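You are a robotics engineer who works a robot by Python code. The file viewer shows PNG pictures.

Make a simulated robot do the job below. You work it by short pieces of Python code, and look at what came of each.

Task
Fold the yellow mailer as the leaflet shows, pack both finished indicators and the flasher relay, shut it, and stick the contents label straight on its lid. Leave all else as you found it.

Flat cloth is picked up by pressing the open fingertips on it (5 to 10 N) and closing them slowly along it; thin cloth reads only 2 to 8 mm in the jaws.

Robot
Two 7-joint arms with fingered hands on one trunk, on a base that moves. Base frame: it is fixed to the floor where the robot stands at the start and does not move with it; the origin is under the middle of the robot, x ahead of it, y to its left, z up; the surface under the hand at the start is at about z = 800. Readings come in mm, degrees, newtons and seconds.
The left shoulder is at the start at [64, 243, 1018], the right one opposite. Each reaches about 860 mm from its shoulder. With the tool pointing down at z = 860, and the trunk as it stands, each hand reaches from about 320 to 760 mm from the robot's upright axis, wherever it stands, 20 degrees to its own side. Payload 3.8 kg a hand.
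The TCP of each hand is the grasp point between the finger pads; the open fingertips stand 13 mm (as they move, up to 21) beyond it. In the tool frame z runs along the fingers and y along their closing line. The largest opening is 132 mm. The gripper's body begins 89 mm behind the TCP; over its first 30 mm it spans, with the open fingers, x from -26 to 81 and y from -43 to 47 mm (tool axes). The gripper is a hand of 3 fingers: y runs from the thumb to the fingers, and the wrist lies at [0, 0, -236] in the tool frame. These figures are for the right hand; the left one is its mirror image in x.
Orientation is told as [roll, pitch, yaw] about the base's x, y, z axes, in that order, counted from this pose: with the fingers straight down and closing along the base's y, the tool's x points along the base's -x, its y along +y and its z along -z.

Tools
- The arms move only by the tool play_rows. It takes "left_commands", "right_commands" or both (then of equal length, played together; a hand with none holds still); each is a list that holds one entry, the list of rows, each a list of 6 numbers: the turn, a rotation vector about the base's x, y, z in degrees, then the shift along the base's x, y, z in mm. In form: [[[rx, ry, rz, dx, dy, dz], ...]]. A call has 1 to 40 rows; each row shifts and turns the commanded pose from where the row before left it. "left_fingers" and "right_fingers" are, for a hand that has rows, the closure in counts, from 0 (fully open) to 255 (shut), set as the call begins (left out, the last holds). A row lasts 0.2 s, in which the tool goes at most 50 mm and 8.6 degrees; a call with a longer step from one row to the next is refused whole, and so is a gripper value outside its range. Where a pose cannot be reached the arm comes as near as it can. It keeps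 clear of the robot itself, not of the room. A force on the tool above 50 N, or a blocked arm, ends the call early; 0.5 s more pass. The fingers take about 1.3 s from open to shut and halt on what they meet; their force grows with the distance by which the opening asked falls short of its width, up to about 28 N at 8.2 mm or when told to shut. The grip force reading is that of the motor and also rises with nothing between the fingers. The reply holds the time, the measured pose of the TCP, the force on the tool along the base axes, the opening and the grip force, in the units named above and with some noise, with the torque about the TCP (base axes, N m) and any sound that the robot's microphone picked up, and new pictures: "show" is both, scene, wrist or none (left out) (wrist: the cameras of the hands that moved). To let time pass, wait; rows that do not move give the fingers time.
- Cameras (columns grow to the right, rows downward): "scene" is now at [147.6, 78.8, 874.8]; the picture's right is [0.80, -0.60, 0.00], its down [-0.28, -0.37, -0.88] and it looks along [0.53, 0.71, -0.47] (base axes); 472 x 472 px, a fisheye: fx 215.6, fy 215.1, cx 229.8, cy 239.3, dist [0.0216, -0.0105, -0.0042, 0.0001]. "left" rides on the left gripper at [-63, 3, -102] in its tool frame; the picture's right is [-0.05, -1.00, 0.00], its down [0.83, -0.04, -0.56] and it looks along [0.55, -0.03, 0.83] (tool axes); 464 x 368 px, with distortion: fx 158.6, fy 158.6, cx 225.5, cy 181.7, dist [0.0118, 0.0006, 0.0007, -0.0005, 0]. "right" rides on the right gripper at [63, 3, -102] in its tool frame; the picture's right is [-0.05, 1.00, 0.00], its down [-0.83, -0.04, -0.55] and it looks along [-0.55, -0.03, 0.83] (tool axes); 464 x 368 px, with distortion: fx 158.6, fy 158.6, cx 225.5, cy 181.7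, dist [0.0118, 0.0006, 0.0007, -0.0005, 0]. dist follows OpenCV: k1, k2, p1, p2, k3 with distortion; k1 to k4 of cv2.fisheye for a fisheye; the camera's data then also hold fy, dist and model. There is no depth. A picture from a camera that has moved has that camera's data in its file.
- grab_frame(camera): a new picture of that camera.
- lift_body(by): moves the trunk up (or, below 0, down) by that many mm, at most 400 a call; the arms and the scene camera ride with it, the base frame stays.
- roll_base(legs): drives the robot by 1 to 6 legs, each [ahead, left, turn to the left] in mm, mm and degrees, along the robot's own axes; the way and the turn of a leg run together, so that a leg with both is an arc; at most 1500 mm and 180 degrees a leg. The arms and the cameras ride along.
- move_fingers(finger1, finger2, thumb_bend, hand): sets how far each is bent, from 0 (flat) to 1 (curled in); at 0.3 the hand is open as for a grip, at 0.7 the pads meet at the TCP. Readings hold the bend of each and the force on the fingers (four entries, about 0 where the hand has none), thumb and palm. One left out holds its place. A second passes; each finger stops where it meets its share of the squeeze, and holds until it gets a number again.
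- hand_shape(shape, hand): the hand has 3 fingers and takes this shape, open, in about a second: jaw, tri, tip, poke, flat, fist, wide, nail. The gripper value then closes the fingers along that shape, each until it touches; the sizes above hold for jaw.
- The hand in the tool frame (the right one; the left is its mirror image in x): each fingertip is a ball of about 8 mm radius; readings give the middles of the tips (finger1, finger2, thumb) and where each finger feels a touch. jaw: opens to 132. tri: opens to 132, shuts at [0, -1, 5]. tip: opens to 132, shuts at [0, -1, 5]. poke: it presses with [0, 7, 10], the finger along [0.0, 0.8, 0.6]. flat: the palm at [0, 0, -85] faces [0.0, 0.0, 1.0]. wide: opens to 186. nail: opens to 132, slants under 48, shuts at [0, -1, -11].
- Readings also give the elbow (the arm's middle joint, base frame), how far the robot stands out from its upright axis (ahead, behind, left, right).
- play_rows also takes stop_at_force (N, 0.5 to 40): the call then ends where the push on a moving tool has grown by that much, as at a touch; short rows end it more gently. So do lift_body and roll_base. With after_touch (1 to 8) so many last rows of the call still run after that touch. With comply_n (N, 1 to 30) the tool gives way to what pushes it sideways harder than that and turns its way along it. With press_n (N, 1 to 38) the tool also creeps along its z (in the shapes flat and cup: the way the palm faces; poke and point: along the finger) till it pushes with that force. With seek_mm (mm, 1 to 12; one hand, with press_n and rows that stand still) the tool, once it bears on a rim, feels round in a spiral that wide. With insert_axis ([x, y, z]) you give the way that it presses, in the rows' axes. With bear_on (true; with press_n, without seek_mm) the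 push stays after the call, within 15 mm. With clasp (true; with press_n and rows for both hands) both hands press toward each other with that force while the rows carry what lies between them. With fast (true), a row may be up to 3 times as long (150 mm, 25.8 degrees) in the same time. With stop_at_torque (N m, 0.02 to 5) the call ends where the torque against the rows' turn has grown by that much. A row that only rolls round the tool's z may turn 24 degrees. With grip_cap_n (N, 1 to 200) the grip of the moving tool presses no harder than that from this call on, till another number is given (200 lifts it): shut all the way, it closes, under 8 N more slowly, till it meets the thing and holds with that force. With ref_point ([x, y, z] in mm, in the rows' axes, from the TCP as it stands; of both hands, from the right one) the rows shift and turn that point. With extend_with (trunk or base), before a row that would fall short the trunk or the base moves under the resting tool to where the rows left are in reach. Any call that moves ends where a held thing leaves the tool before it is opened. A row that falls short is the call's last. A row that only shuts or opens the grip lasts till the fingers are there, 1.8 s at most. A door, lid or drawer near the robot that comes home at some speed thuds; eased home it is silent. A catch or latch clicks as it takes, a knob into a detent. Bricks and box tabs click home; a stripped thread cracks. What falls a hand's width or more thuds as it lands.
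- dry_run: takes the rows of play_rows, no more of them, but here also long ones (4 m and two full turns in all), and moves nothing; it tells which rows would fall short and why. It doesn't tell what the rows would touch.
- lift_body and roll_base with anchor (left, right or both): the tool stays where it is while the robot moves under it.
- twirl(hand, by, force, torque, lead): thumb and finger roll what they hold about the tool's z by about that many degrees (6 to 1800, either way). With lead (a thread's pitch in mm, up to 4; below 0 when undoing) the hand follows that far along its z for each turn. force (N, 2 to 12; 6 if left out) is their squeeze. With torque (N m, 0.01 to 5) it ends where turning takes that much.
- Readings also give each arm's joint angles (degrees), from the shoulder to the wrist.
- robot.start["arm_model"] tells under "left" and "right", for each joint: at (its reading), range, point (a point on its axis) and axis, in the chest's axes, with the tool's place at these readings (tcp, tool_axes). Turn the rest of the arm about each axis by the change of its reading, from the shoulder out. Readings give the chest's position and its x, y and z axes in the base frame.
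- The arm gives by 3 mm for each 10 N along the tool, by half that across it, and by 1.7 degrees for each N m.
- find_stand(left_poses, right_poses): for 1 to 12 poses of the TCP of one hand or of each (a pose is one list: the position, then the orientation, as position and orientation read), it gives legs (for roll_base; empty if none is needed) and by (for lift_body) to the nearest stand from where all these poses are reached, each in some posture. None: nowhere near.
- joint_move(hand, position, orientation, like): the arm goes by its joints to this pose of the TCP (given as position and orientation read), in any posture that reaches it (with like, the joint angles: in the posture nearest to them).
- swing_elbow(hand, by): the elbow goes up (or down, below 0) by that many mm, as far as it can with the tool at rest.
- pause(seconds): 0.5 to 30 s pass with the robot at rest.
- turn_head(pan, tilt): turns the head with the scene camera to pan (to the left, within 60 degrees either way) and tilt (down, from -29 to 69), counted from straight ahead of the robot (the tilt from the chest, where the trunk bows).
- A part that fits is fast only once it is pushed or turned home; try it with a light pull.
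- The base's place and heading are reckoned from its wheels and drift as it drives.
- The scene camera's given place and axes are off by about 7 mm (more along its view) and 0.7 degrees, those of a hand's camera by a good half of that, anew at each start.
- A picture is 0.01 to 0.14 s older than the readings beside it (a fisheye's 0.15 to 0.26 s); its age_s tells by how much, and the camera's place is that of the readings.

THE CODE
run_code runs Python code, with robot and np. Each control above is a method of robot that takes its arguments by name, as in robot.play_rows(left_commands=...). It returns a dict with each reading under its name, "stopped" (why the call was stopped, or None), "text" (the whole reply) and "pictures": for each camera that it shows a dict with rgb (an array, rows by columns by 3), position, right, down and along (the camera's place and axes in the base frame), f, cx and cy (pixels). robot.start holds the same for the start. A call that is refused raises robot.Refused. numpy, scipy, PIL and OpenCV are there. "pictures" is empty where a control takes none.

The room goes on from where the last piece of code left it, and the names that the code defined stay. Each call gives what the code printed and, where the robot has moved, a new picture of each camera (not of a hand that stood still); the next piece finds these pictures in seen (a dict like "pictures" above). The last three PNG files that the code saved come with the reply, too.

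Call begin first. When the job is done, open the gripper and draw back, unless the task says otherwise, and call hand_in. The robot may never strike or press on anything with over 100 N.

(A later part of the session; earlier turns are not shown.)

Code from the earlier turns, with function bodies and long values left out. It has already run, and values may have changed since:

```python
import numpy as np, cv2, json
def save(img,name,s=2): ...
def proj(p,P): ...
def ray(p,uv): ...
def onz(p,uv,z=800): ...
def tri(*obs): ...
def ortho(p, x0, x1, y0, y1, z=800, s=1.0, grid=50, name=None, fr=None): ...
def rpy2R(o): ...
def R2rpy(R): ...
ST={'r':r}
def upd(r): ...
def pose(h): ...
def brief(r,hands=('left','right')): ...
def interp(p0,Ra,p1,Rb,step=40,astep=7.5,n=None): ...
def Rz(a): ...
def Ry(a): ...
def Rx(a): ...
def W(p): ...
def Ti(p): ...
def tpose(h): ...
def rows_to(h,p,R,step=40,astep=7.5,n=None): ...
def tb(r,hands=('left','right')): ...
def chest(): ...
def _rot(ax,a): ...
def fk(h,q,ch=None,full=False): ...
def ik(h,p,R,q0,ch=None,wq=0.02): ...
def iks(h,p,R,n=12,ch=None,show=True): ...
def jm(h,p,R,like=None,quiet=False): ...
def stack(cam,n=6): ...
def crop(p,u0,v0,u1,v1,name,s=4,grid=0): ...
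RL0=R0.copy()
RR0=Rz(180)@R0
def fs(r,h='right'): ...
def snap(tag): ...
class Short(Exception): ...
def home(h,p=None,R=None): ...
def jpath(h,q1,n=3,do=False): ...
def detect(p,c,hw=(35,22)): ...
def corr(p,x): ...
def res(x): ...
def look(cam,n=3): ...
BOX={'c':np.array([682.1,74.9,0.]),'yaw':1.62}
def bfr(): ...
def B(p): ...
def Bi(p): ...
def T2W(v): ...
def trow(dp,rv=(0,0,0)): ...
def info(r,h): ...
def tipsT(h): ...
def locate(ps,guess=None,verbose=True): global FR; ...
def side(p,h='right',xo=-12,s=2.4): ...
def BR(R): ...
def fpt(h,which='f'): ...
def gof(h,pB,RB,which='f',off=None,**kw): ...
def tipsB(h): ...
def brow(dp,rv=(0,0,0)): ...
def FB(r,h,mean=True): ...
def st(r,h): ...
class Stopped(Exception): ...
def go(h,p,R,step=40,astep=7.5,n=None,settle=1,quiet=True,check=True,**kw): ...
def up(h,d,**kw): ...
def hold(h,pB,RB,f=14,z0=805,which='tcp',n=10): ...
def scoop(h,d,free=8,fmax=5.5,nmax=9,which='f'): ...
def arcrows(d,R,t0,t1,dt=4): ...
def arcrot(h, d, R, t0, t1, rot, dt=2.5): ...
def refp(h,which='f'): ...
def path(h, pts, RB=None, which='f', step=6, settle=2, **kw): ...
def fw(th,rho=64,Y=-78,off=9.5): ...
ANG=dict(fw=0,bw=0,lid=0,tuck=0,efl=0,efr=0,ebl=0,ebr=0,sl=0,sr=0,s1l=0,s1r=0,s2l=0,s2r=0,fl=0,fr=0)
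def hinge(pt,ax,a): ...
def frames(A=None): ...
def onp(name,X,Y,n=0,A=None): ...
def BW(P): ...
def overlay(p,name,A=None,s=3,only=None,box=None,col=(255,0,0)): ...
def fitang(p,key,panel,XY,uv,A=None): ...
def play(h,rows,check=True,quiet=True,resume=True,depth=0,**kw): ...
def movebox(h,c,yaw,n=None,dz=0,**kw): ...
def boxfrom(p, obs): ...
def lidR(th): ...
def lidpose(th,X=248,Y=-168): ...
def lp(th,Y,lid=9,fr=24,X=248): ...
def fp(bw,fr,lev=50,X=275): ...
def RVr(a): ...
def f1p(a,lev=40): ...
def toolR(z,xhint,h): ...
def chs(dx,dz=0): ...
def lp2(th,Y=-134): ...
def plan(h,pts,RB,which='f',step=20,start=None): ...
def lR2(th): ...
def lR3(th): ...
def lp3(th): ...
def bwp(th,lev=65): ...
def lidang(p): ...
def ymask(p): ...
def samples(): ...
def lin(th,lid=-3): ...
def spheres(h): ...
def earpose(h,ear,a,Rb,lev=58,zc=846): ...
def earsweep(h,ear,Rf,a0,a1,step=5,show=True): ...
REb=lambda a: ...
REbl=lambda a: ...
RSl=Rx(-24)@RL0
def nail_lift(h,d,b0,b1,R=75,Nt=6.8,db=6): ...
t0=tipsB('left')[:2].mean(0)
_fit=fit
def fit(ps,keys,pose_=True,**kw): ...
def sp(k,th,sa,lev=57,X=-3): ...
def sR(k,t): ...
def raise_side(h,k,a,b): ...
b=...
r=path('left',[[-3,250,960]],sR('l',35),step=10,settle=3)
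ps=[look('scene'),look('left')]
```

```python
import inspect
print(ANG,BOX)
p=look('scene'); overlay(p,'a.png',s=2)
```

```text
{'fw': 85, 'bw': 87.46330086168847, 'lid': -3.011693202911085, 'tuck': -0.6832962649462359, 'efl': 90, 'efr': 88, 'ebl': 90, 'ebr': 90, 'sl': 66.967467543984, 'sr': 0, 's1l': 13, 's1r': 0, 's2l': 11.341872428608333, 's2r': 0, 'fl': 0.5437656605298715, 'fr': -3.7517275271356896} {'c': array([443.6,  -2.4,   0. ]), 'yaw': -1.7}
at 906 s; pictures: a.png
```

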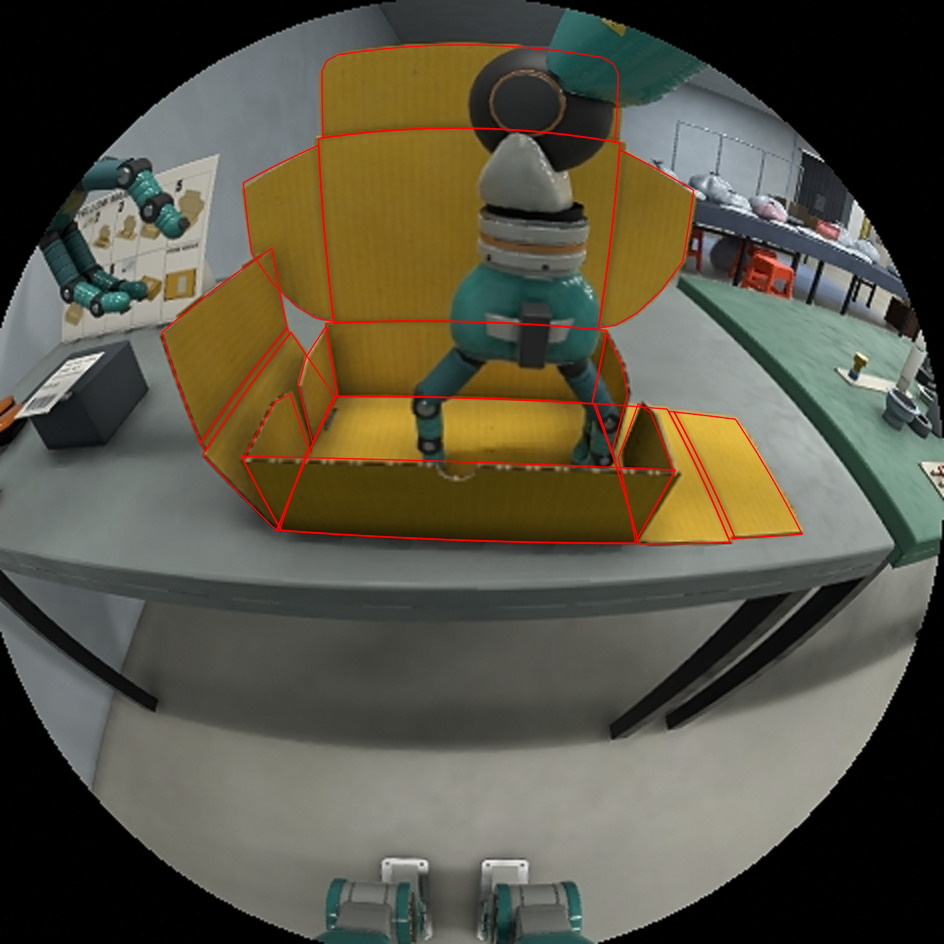

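```python
tb(ST['r'])
print(tipsB('left'),tipsB('right'))
print(RL0,RR0)
```

```text
t 905.8 stopped: None
  left [448.2 236.6 975.1] [-35.1  -0.4  -1.6] F [-0.4 -1.   0.3] w 59.9 g 0.0 J [86, 80, -87, 96, -47, 60, -73]
  right [429.5 -39.4 815.8] [-1.000e-01  6.000e-01  1.788e+02] F [-1.  -1.1 16.8] w 101.3 g 1.1 J [113, 25, -127, 91, -65, 40, -18]
  > left joints allow a turn about the tool's z of: [100.0, -270.0]
[[  10.1  250.7  960.2]
 [ -14.8  250.4  959.9]
 [  -2.6  190.5 1004. ]] [[-8.000e-01 -9.480e+01  8.106e+02]
 [-2.490e+01 -9.850e+01  8.114e+02]
 [-1.350e+01  2.080e+01  8.113e+02]]
[[-1.  0.  0.]
 [ 0.  1.  0.]
 [ 0.  0. -1.]] [[ 1.0000000e+00 -1.2246468e-16  0.0000000e+00]
 [-1.2246468e-16 -1.0000000e+00  0.0000000e+00]
 [ 0.0000000e+00  0.0000000e+00 -1.0000000e+00]]
at 906 s; pictures: none, as the robot has not moved
```

```python
r=play('right',[[0,0,0,0,0,4]]*3+[[0,0,0,0,0,25]]*6+[[0]*6]); st(r,'right')
r=play('right',[[0]*6]*2,right_fingers=215)
r=upd(robot.move_fingers(hand='right',thumb_bend=0)); r=upd(robot.pause(seconds=1.0)); fs(r,'right')
rows=plan('right',[[-3,-250,960],[-3,-307,850],[-3,-307,817]],[sR('r',24)]*3)
print(robot.dry_run(right_commands=[rows])['text'])
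r=path('right',[[-3,-260,950]],sR('r',24),step=25); tb(r)
p=look('scene'); overlay(p,'a.png',s=2)
```

```text
(thing left tool in row 4 of 10 )
R tips [[-3.1, -96.6, 970.5], [-27.5, -96.5, 970.7], [-16.1, 20.5, 972.2]] F [-0.4 -0.6  0.3] ff [0.0, 0.0, 0.0, 0.0, 0.1, 0.0] touch None |  []
fingers [[11.6, 19.2, 5.3], [-11.4, 18.8, 5.1], [1.0, -99.9, -11.9]] [0.64, 0.64, 0.3] [0.1, 0.1, 0.0, 0.1, 0.0, 0.0] 105.5 0.2 None
every row is in reach
right fingertips at the last pose, as now bent (base frame): [[521.0, -147.0, 817.0], [498.0, -154.0, 817.0], [479.0, -54.0, 881.0]]
t 916.0 stopped: None
  left [449.2 236.5 975.8] [-35.    0.   -1.6] F [ 0.2 -0.4 -0.6] w 59.9 g 0.1 J [87, 80, -87, 96, -47, 60, -73]
  right [ 433.9 -246.3  963. ] [-23.9   0.3 178.6] F [-0.4  0.9 -0.1] w 106.4 g 0.2 J [111, 80, -117, 104, -49, 50, -65]
  > right joints allow a turn about the tool's z of: [250.0, -110.0]
at 916 s; pictures: scene, right, a.png
```

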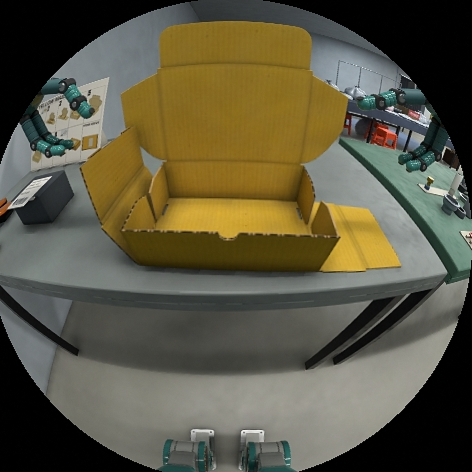

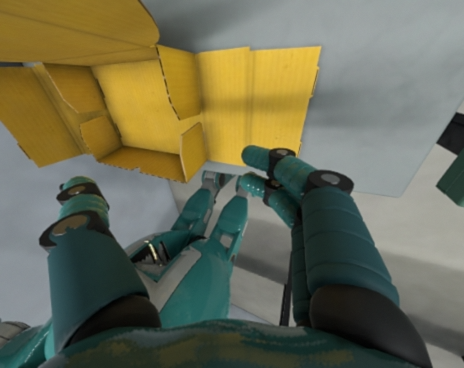

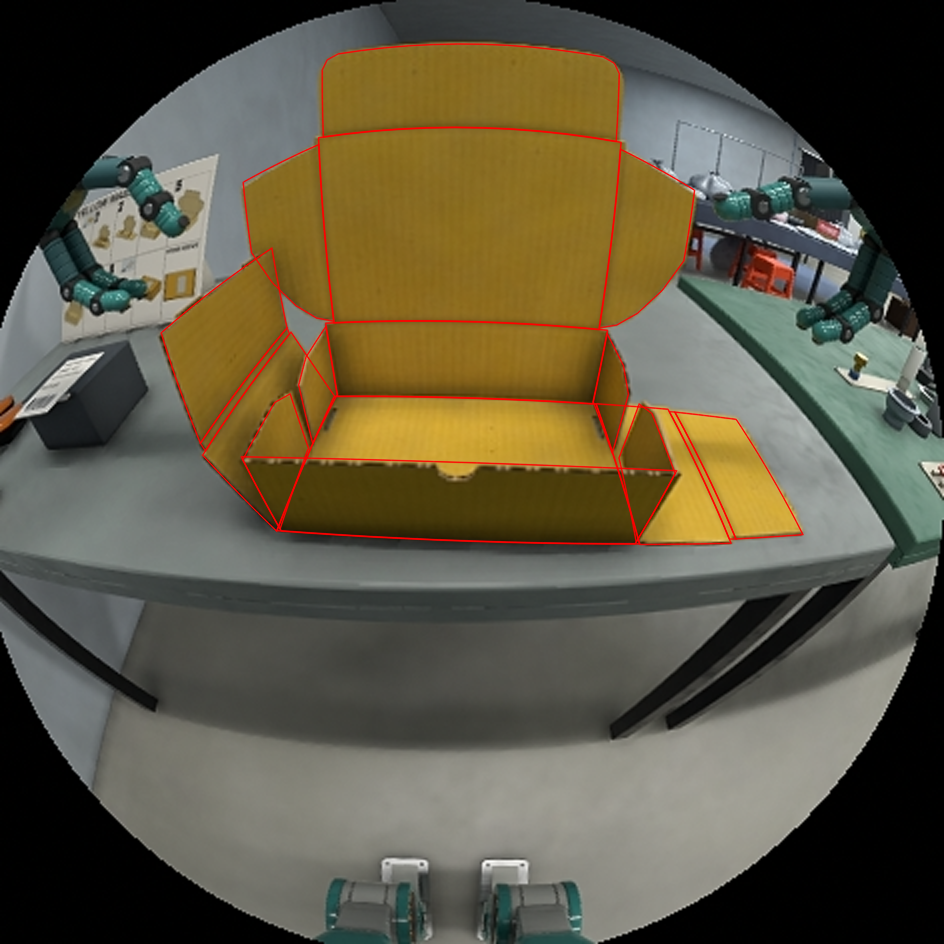

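```python
r=path('left',[[-3,240,1000]],sR('l',20),step=25)
r=play('left',[[0]*6]*3,left_fingers=60); fs(r,'left')
r=path('left',[[-15,200,1000],[-15,40,990],[-15,40,900]],RL0,which='tcp',step=25); tb(r,('left',))
r=hold('left',[-15,40],RL0,f=15,z0=826)
p=look('scene'); overlay(p,'a.png',s=2)
```

```text
jaw [[-11.7, 57.2, 4.9], [12.8, 57.8, 4.7], [-0.2, -59.0, 3.8]] [0.39, 0.39, 0.41] [0.0, 0.1, 0.0, 0.1, 0.0, 0.0] 98.4 0.2 None
t 923.1 stopped: None
  left [429.6  38.2 900.8] [ 0.2  0.  -1.8] F [ 0.4 -1.   0. ] w 98.4 g 0.0 J [104, 37, -99, 95, -80, 66, -17]
  > left joints allow a turn about the tool's z of: [150.0, -220.0]
L tips [[-2.1, 99.9, 810.9], [-25.2, 99.6, 811.5], [-13.9, -18.1, 813.1]] F [-1.6  0.6 14. ] ff [5.2, 3.2, 0.1, 0.0, 6.8, 0.0] touch [[-11.4, 63.1, 12.8], [12.2, 63.4, 12.5], [-0.5, -64.4, 13.2]] |  []
at 927 s; pictures: scene, left, a.png
```

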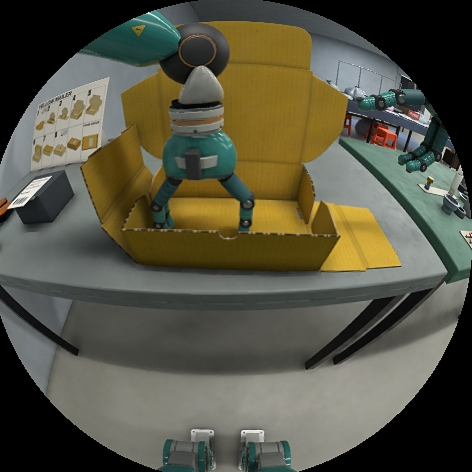

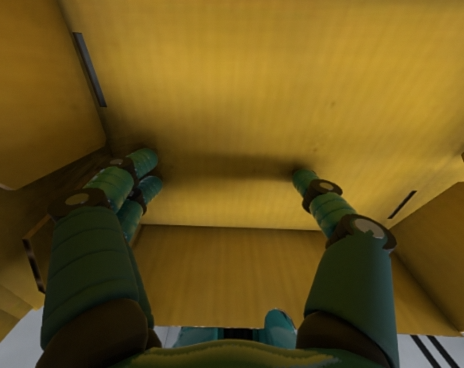

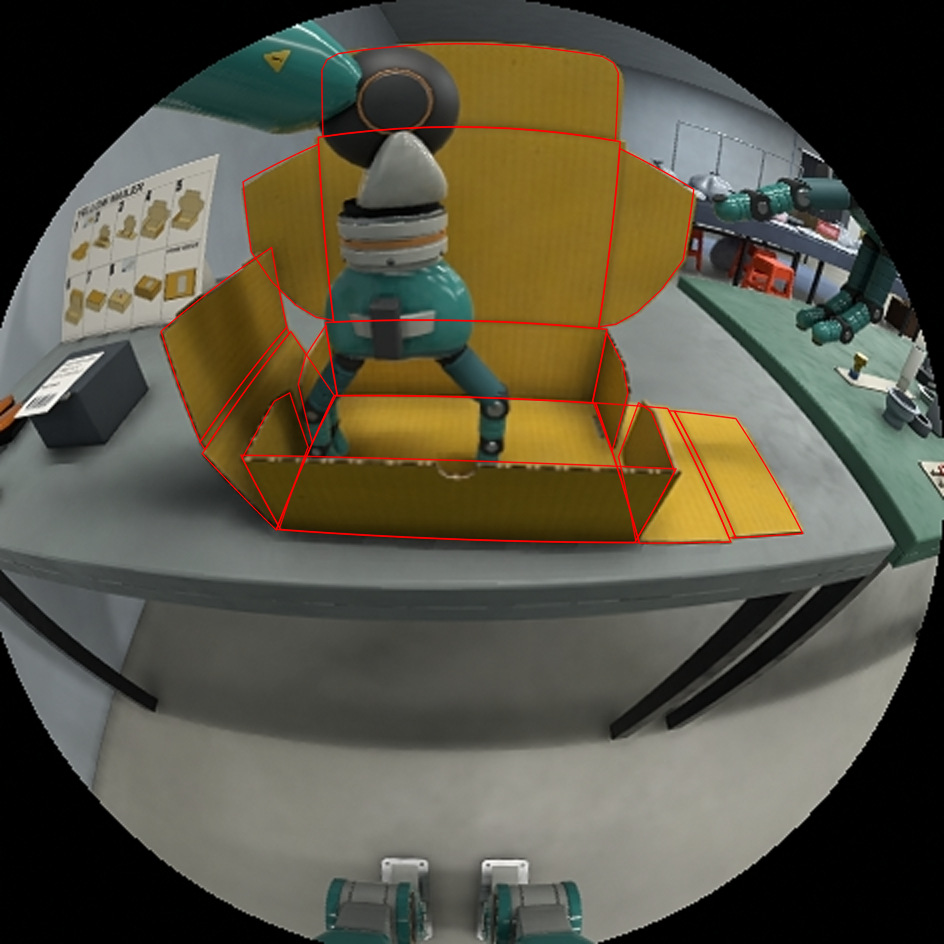

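```python
h='right';k='r';d=[0,1,0]
r=path(h,[[-3,-307,850]],sR(k,24),step=20)
r=path(h,[[-3,-307,817]],sR(k,24),step=10); st(r,h)
r=scoop(h,d,free=9,fmax=6.5,nmax=10)
```

```text
R tips [[8.5, -307.4, 816.1], [-14.5, -307.2, 816.5], [-3.2, -205.0, 881.8]] F [ 0.5 -0.1 -0.1] ff [0.0, 0.0, 0.1, 0.1, 0.0, 0.0] touch None |  []
R tips [[11.3, -307.6, 807.6], [-13.6, -306.6, 806.5], [-1.4, -205.8, 871.3]] F [-0.3 -0.4  2.2] ff [1.5, 2.1, 0.1, 0.0, 0.0, 0.0] touch [[11.8, 18.7, 13.3], [-11.1, 16.0, 13.7], None] |  []
R tips [[10.4, -296.7, 807.3], [-13.5, -296.0, 807.5], [-1.5, -195.1, 872.3]] F [ 0.3 -0.9  2.8] ff [0.8, 1.3, 0.0, 0.1, 0.1, 0.0] touch [[12.9, 17.9, 13.5], [-10.3, 16.8, 13.5], None] |  []
R tips [[9.0, -296.4, 806.5], [-14.9, -295.7, 806.7], [-2.7, -194.8, 871.5]] F [ 0.2 -1.   3.2] ff [1.6, 3.1, 0.1, 0.0, 0.0, 0.0] touch [[12.2, 18.4, 13.8], [-11.3, 16.0, 13.5], None] |  []
  (thing left tool in row 3 of 4 )
R tips [[9.6, -294.2, 808.1], [-14.3, -294.3, 809.2], [-2.3, -192.6, 873.1]] F [-0.1 -2.1  3.6] ff [0.0, 0.8, 0.0, 0.0, 0.1, 0.1] touch [None, [-10.0, 16.3, 13.0], None] | stopped in row 3 (right hand): the held  []
R tips [[9.9, -293.8, 807.7], [-14.0, -293.9, 808.7], [-2.1, -192.1, 872.5]] F [ 0.1 -2.6  3.8] ff [0.9, 3.8, 0.0, 0.1, 0.1, 0.1] touch [[10.9, 15.7, 13.0], [-9.8, 16.3, 12.3], None] |  []
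R tips [[10.5, -294.7, 806.5], [-13.2, -295.0, 805.8], [-1.6, -192.1, 871.5]] F [-0.4 -4.   3.6] ff [1.0, 4.2, 0.0, 0.1, 0.0, 0.0] touch [[12.1, 16.3, 11.5], [-11.2, 15.5, 12.1], None] |  []
R tips [[10.5, -295.3, 809.4], [-13.8, -295.8, 807.9], [-1.6, -191.6, 874.0]] F [-0.2 -4.8  3.9] ff [1.7, 4.2, 0.1, 0.0, 0.0, 0.0] touch [[12.2, 17.0, 12.1], [-11.2, 17.9, 14.0], None] |  []
R tips [[9.6, -292.5, 809.0], [-13.9, -293.3, 807.4], [-2.6, -188.7, 873.4]] F [ 0.  -5.6  3.8] ff [2.6, 4.1, 0.1, 0.1, 0.1, 0.0] touch [[11.8, 18.3, 12.8], [-11.1, 17.9, 12.5], None] |  []
R tips [[11.7, -294.1, 810.9], [-13.5, -294.2, 808.7], [-0.7, -188.8, 875.6]] F [-0.1 -6.5  3.7] ff [2.9, 3.9, 0.0, 0.0, 0.0, 0.0] touch [[12.2, 19.5, 13.0], [-11.2, 18.7, 13.3], None] |  []
R tips [[10.1, -294.8, 809.8], [-14.4, -294.5, 808.5], [-1.6, -189.0, 875.3]] F [-0.4 -7.   4.2] ff [3.6, 4.6, 0.1, 0.1, 0.0, 0.1] touch [[11.9, 20.3, 12.8], [-10.3, 19.6, 13.5], None] |  []
at 945 s; pictures: scene, right
```

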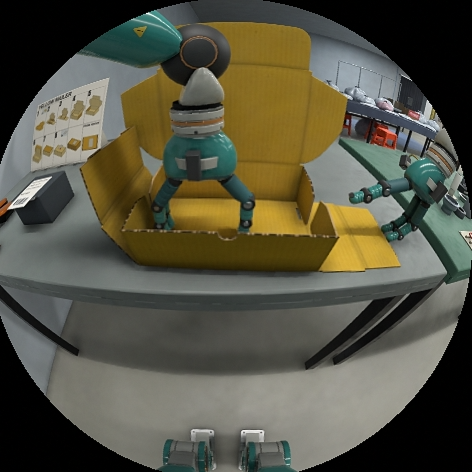

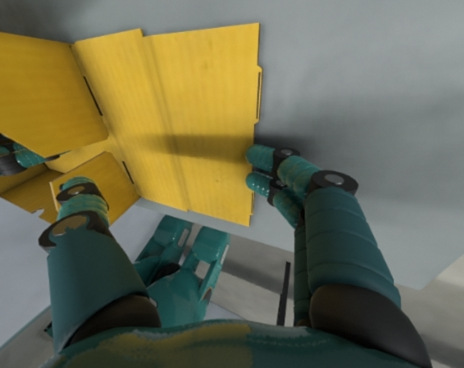

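```python
b,r=nail_lift(h,d,0,42)
p=look('scene'); crop(p,250,100,472,320,name='a.png') if False else None
```

```text
6 N 5.3 T 0.7 [  -1.7 -291.2  816. ] [2.7, 3.1]
12 N 6.1 T 0.9 [  -1.8 -290.5  823.1] [2.6, 2.5]
18 N 5.8 T 1.7 [  -2.2 -288.8  829.6] [2.9, 2.8]
24 N 5.2 T 1.9 [  -2.  -285.4  836.2] [3.0, 2.7]
30 N 6.7 T 2.5 [  -1.8 -281.2  844.2] [3.3, 3.8]
36 N 7.9 T 2.2 [  -2.5 -276.   850.4] [3.2, 5.3]
42 N 8.5 T 2.7 [  -1.9 -271.6  857.4] [3.2, 5.7]
at 956 s; pictures: scene, right
```

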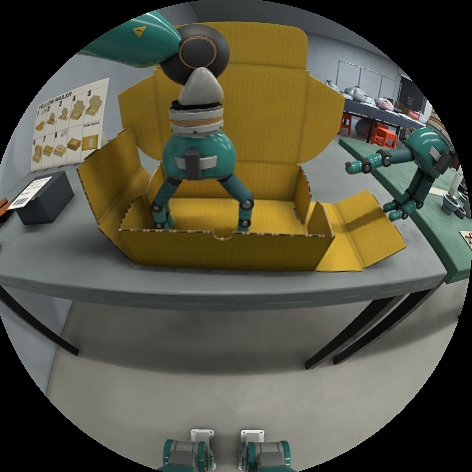

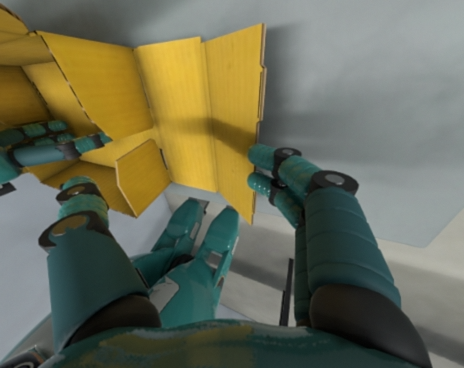

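```python
b,r=nail_lift(h,d,42,54,Nt=7.2)
r=play(h,arcrows(d,75,b,30,3)+[[0]*6]*2); st(r,h)
f=tipsB(h)[:2].mean(0)
r=path(h,[[-3,f[1]-12,f[2]-3],[-3,-312,830]],step=5); st(r,h)
p=look('scene'); q=look('right'); l=look('left')
locate([l]); 
fit([p],['sr','s1r','s2r'],pose_=False) if False else None
overlay(p,'a.png',A={'s1r':10,'s2r':9},s=3,box=(60,0,472,300))
```

```text
48 N 9.1 T 2.6 [  -1.9 -265.7  864.3] [3.5, 6.1]
54 N 7.9 T 2.2 [  -1.8 -258.9  871.3] [2.7, 5.8]
R tips [[11.5, -278.6, 846.8], [-12.1, -279.3, 847.2], [-0.1, -174.2, 912.9]] F [ 0.4 -6.3  2.8] ff [3.3, 3.3, 0.0, 0.0, 0.0, 0.0] touch [[10.5, 20.4, 15.5], [-12.9, 20.6, 15.6], None] |  []
  (thing left tool in row 4 of 11 )
R tips [[11.2, -308.9, 833.4], [-13.5, -309.0, 831.1], [-2.3, -206.5, 896.6]] F [-0.5 -0.2 -0.2] ff [0.0, 0.0, 0.1, 0.0, 0.0, 0.0] touch None |  []
too few slots 1
at 965 s; pictures: scene, right, a.png
```

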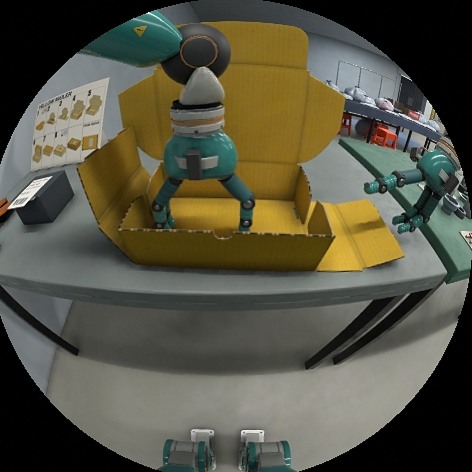

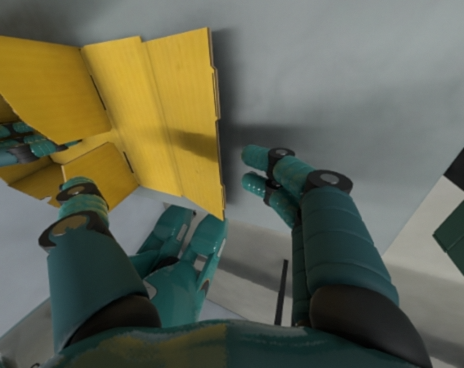

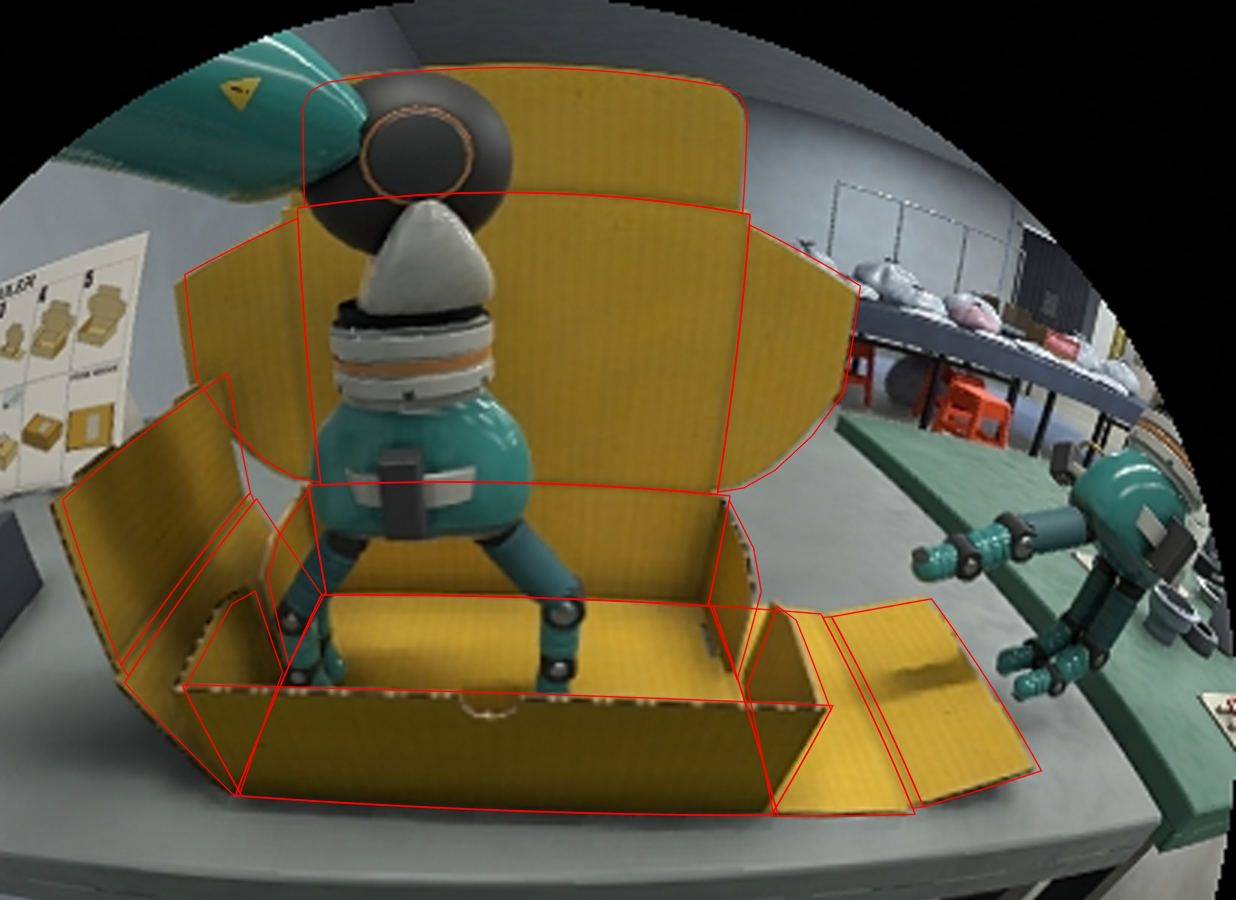

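```python
ANG.update(s1r=10,s2r=9)
fit([p,q],['s2r'],pose_=True)
print(BOX,ANG)
overlay(p,'a.png',s=3,box=(60,0,472,300)); overlay(q,'b.png',s=2)
```

```text
fit [445.5   2.2  -1.5] {'s2r': 9.5} n 435 med 0.52
{'c': array([445.48593637,   2.1657068 ,   0.        ]), 'yaw': np.float64(-1.5363426936215423)} {'fw': 85, 'bw': 87.46330086168847, 'lid': -3.011693202911085, 'tuck': -0.6832962649462359, 'efl': 90, 'efr': 88, 'ebl': 90, 'ebr': 90, 'sl': 66.967467543984, 'sr': 0, 's1l': 13, 's1r': 10, 's2l': 11.341872428608333, 's2r': 9.530438538030397, 'fl': 0.5437656605298715, 'fr': -3.7517275271356896}
at 965 s; pictures: a.png, b.png
```

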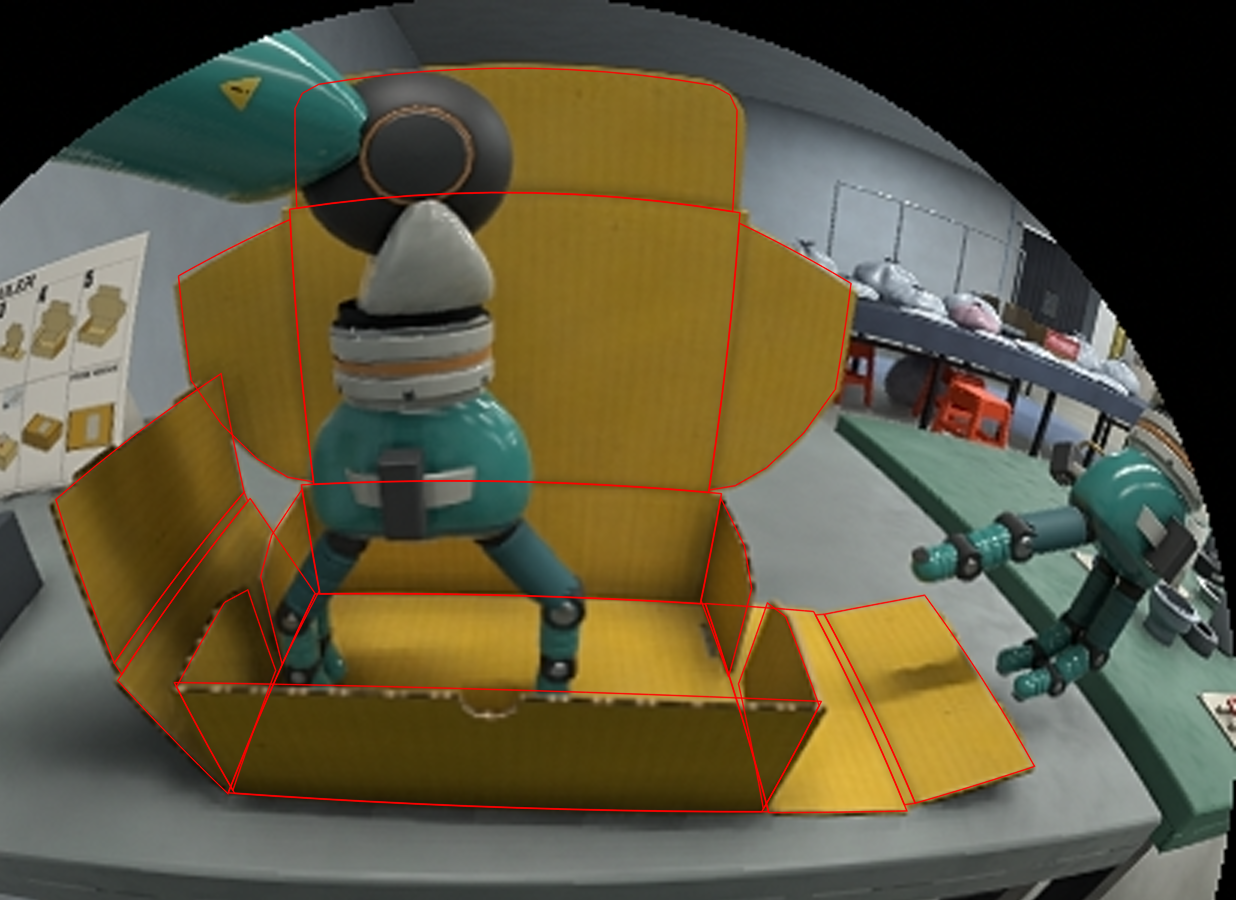

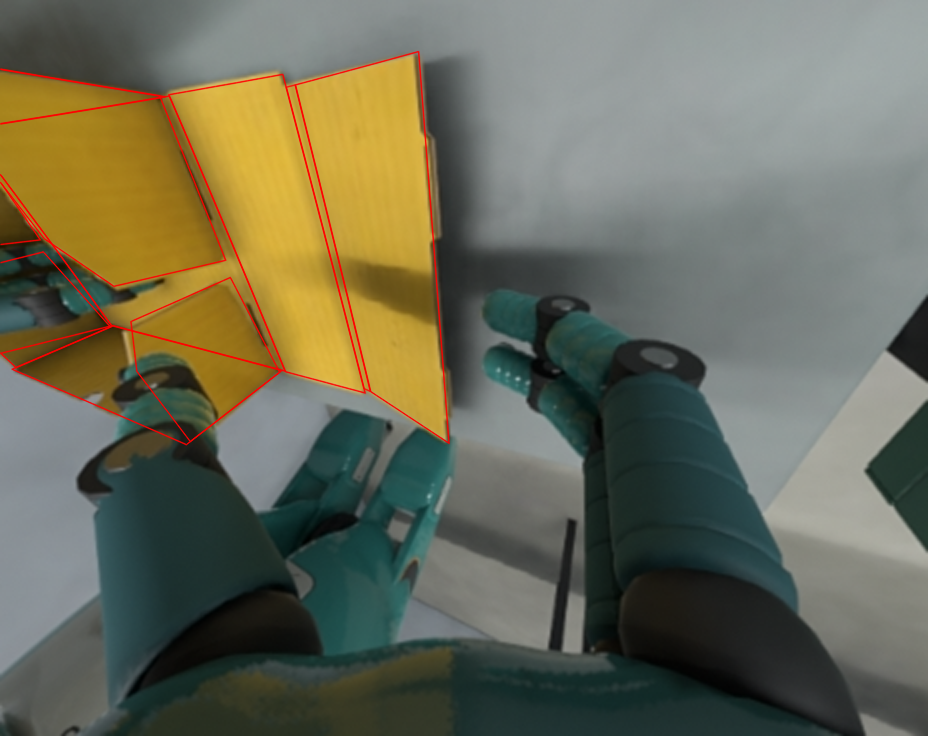

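```python
r=path(h,[[-3,-304,812],[-3,-272,811.5]],sR(k,24),step=6); st(r,h)
for a,b in [(0,15),(15,35),(35,60)]:
    r=raise_side(h,k,a,b)
p=look('scene'); overlay(p,'a.png',A={'sr':60,'s1r':17,'s2r':17},s=3,box=(60,0,472,300))
```

```text
R tips [[9.8, -272.0, 812.0], [-14.9, -272.0, 809.7], [-3.4, -169.8, 875.8]] F [ 0.   0.  -0.3] ff [0.1, 0.0, 0.0, 0.0, 0.0, 0.0] touch None |  []
15 R tips [[9.1, -258.8, 856.3], [-15.6, -258.8, 854.0], [-4.3, -157.4, 921.3]] F [-0.1 -0.2 -0.6] ff [0.6, 0.2, 0.0, 0.0, 0.0, 0.0] touch [[11.9, 11.8, 2.4], None, None] |  []
35 R tips [[6.9, -226.4, 902.7], [-16.5, -225.9, 901.6], [-4.9, -127.2, 972.7]] F [-0.1 -0.9 -0.4] ff [0.6, 0.4, 0.0, 0.0, 0.0, 0.0] touch [[12.4, 12.6, 6.5], [-11.9, 12.5, 5.3], None] |  []
60 R tips [[8.9, -175.2, 931.9], [-14.5, -174.5, 930.9], [-3.0, -95.6, 1023.6]] F [-0.1 -1.1  0.1] ff [0.4, 0.4, 0.1, 0.0, 0.0, 0.1] touch [[11.7, 13.4, 9.8], [-11.4, 14.8, 11.4], None] |  []
at 977 s; pictures: scene, right, a.png
```

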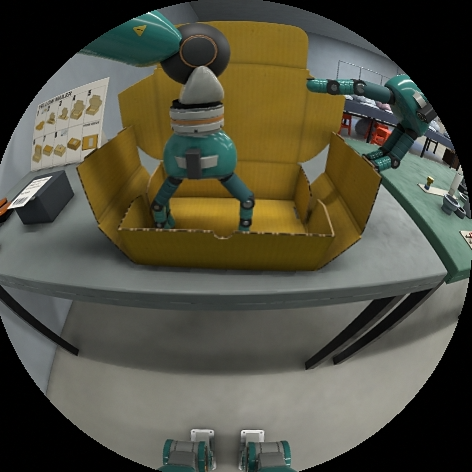

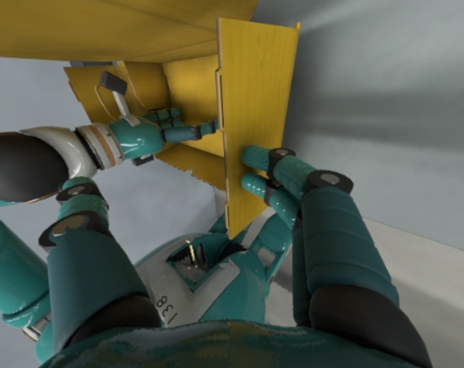

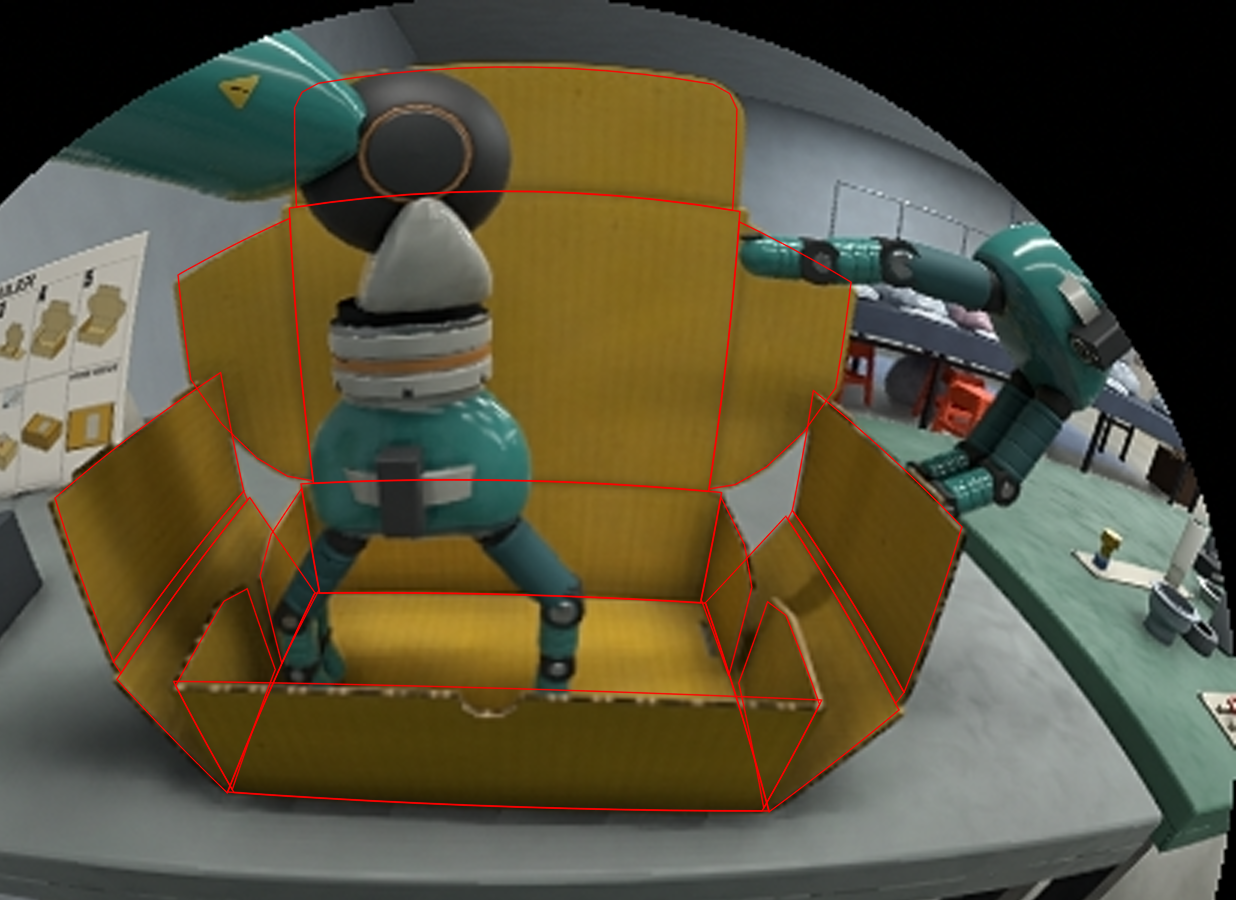

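```python
r=upd(robot.move_fingers(hand=h,thumb_bend=0.42)); fs(r,h)
for a,b in [(60,78),(78,90)]:
    r=raise_side(h,k,a,b)
r=path(h,[sp(k,89,s_) for s_ in (40,46,52,58)],sR(k,54),step=5,settle=3); st(r,h)
p=look('scene'); overlay(p,'a.png',A={'sr':89,'s1r':29,'s2r':29},s=3,box=(60,0,472,300))
```

```text
fingers [[12.0, 18.9, 5.4], [-11.4, 19.0, 6.6], [0.9, -54.7, 3.6]] [0.64, 0.63, 0.44] [0.4, 0.5, 0.0, 0.0, 0.1, 0.0] 60.0 0.6 None
  (thing left tool in row 6 of 14 )
  (thing left tool in row 4 of 10 )
78 R tips [[8.2, -131.4, 942.5], [-15.1, -131.1, 940.4], [-2.8, -86.3, 999.0]] F [ 0.5 -0.7  0.5] ff [0.0, 0.7, 0.0, 0.1, 0.0, 0.1] touch [None, [-7.5, 18.0, 14.4], None] |  []
90 R tips [[8.4, -101.5, 939.1], [-16.0, -102.1, 939.0], [-2.4, -60.2, 998.5]] F [ 0.2 -0.9  0.1] ff [0.0, 0.6, 0.0, 0.0, 0.1, 0.0] touch [None, [-10.1, 16.8, 15.4], None] |  []
R tips [[9.0, -84.9, 925.1], [-14.8, -84.2, 925.9], [-1.8, -43.7, 984.5]] F [ 0.1 -1.5  1.3] ff [0.2, 1.5, 0.0, 0.1, 0.1, 0.0] touch [None, [-10.2, 16.0, 14.8], None] |  []
at 987 s; pictures: scene, right, a.png
```

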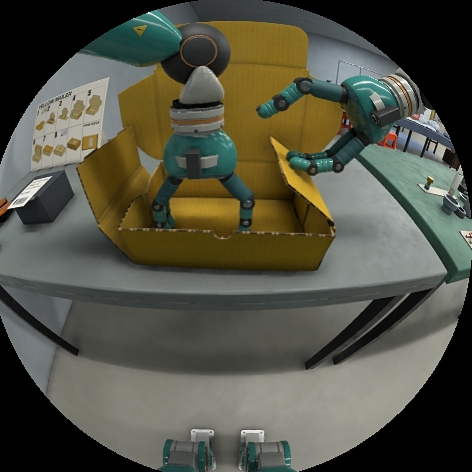

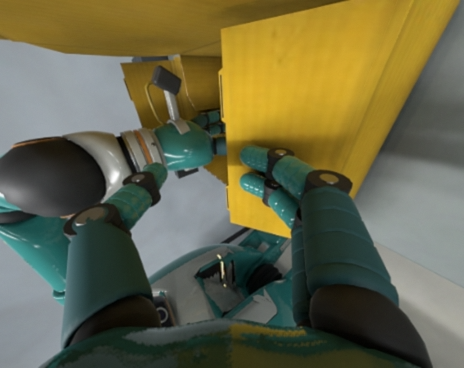

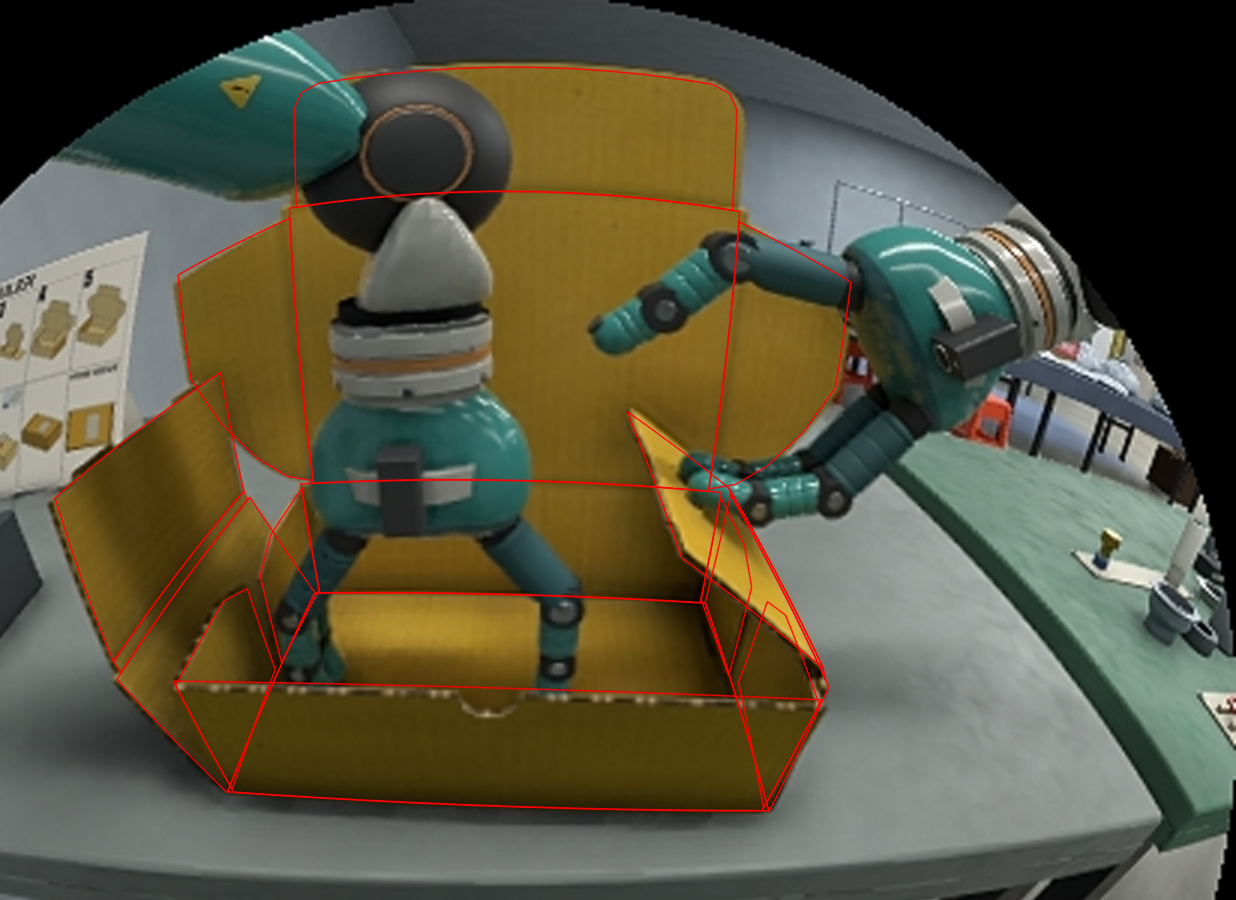

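```python
r=path(h,[sp(k,89,46),sp(k,88,36),sp(k,78,32),sp(k,66,26),[-3,-200,935],[-3,-240,930]],sR(k,54),step=8,settle=1); st(r,h)
r=play(h,[[0]*6]*3,right_fingers=100); fs(r,h)
CT=np.array([0,60,100,140,160,170,190,215,222,255.]); GP=np.array([132,98.4,80,59,49,43,33,20,17,0.])
def cnt(gap): return int(round(np.interp(gap,GP[::-1],CT[::-1])))
def rollpose(k,al,lev,zf,X=-3,uf=138.5,th=90):
    s=1 if k=='l' else -1
    T=sp(k,th,al-th,lev,X); Fp=np.array([X,s*uf,800+zf])
    v=Fp-T; dist=np.linalg.norm(v); tilt=np.degrees(np.arctan2(-v[2],s*v[1]))
    R=sR(k,tilt); tcp=(T+Fp)/2-R[:,2]*4.5
    return tcp,tilt,dist,T
for al,lev,zf in [(120,42,42),(135,44,43),(150,46,44),(165,48,45),(180,50,45),(195,50,45),(210,50,44),(225,50,42),(240,52,37),(255,53,32),(270,55,27)]:
    tcp,tilt,dist,T=rollpose(k,al,lev,zf); print(al,tcp.round(1),round(tilt,1),round(dist,1),cnt(dist-17.5),T.round(1))
tcp,tilt,dist,T=rollpose(k,135,44,43)
rows=plan(h,[tcp+[0,-110,10],tcp+[0,-50,5],tcp,rollpose(k,180,50,45)[0],rollpose(k,225,50,42)[0],rollpose(k,270,55,27)[0]],[sR(k,t) for t in (tilt,tilt,tilt,33,8,0)],which='tcp')
print(robot.dry_run(right_commands=[rows])['text'])
p=look('scene'); fit([p],['sr','s2r'],pose_=False); overlay(p,'a.png',s=3,box=(60,0,472,300))
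```

```text
R tips [[9.6, -239.7, 930.1], [-14.4, -240.1, 930.5], [-1.3, -198.5, 989.5]] F [-0.8 -0.6  0.1] ff [0.0, 0.0, 0.0, 0.0, 0.0, 0.0] touch None |  []
jaw [[11.7, 47.9, 4.5], [-11.9, 47.6, 4.8], [-0.2, -49.3, 4.7]] [0.46, 0.46, 0.47] [0.1, 0.0, 0.0, 0.0, 0.0, 0.0] 79.9 0.1 None
120 [  -3.  -130.6  885.9] 74.0 88.8 117 [  -3.  -114.   927.4]
135 [  -3.  -124.2  885.3] 65.5 88.9 116 [  -3.  -101.6  923.8]
150 [  -3.  -118.1  882.9] 56.4 87.4 119 [ -3.  -90.2 916.9]
165 [  -3.  -112.9  879. ] 46.9 84.6 125 [ -3.  -80.6 906.8]
180 [  -3.  -108.9  873.1] 37.2 81.1 131 [ -3.  -73.9 894.1]
195 [  -3.  -107.7  866.6] 28.1 74.7 144 [ -3.  -72.6 880.2]
210 [  -3.  -108.2  859.5] 19.4 67.5 158 [ -3.  -74.8 866.5]
225 [  -3.  -110.4  852.3] 11.5 59.3 172 [ -3.  -80.4 853.8]
240 [  -3.  -113.6  843.7] 5.0 50.7 190 [ -3.  -88.  841.4]
255 [  -3.  -118.8  836.6] 0.2 39.3 211 [ -3.  -99.2 832.1]
270 [  -3.  -125.2  830.5] -4.4 26.1 238 [  -3.  -112.5  825. ]
every row is in reach
right fingertips at the last pose, as now bent (base frame): [[480.0, -16.0, 826.0], [458.0, -23.0, 826.0], [439.0, 73.0, 826.0]]
fit [445.5   2.2  -1.5] {'sr': 64.2, 's2r': -36.1} n 283 med 0.52
at 993 s; pictures: scene, right, a.png
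```

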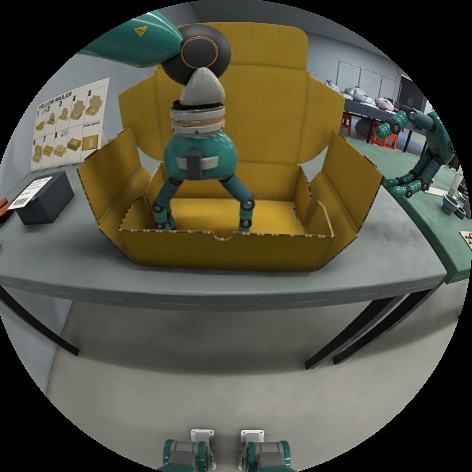

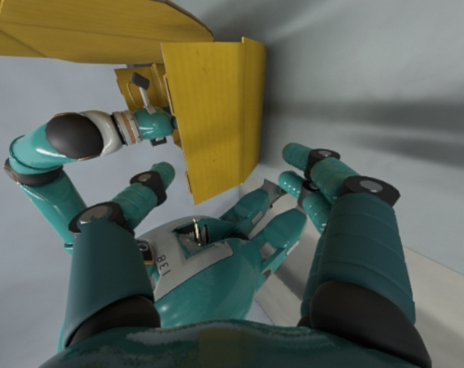

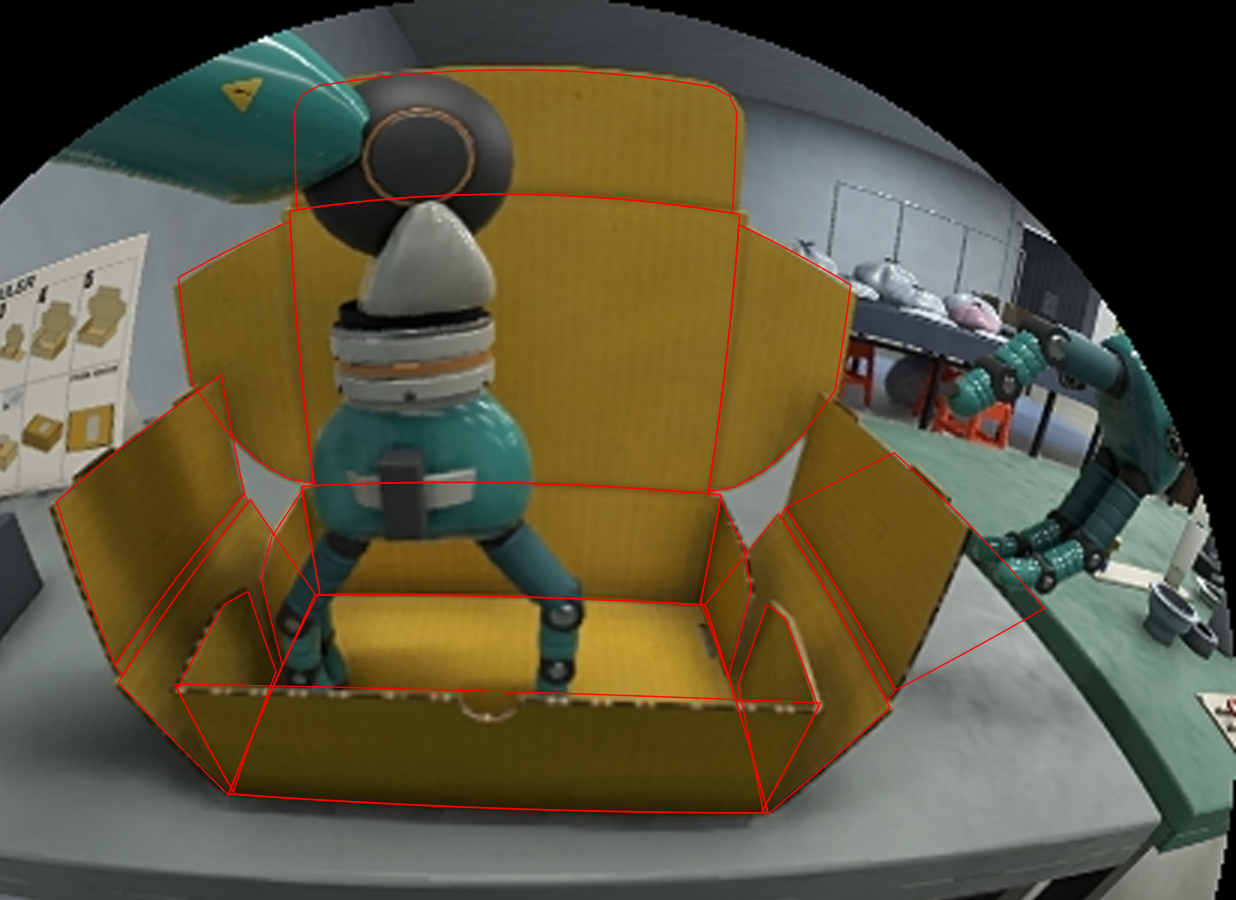

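```python
ANG.update(sr=64,s1r=12,s2r=12)
r=play(h,[[0]*6]*2,right_fingers=117)
r=path(h,[[-3,-205,975],[-3,-205,926]],sR(k,60),which='t',step=15); st(r,h)
r=path(h,[[-3,-150,928],[-3,-114,927]],sR(k,60),which='t',step=7); st(r,h)
def rollstep(h,k,al,lev,zf,n=3,extra=0,uf=138.5,**kw):
    tcp,tilt,dist,T=rollpose(k,al,lev,zf,uf=uf)
    r=gof(h,tcp,sR(k,tilt),which='tcp',n=n,settle=2,**{h+'_fingers':min(255,cnt(dist-17.5-extra))},**kw)
    print(al,end=' '); st(r,h); return r
r=rollstep(h,k,142,45,43.5,n=4)
r=rollstep(h,k,153,46.5,44)
p=look('scene'); overlay(p,'a.png',A={'sr':90,'s1r':31.5,'s2r':31.5},s=3,box=(60,0,472,300))
```

```text
R tips [[7.7, -248.7, 849.3], [-16.3, -248.5, 848.5], [-3.5, -205.0, 925.9]] F [ 0.2 -0.1  0. ] ff [0.0, 0.1, 0.1, 0.1, 0.0, 0.0] touch None |  []
R tips [[7.3, -157.5, 850.5], [-16.7, -157.4, 849.6], [-3.9, -114.5, 927.4]] F [-0.2 -0.7  0.1] ff [0.1, 0.1, 0.0, 0.0, 0.9, 0.1] touch [None, None, [0.1, -50.7, 14.1]] |  []
142 R tips [[9.8, -137.7, 843.3], [-14.2, -137.7, 842.6], [-1.1, -96.5, 921.3]] F [-0.3 -2.7  0.5] ff [0.1, 0.0, 0.0, 0.0, 2.0, 0.1] touch [None, None, [0.3, -42.0, 10.8]] |  []
153 R tips [[8.4, -138.1, 846.1], [-15.6, -137.8, 845.2], [-3.1, -88.5, 917.5]] F [ 0.6 -2.5  1.1] ff [0.0, 0.1, 0.1, 0.1, 2.3, 0.0] touch [None, None, [-0.7, -41.8, 11.3]] |  []
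at 1003 s; pictures: scene, right, a.png
```

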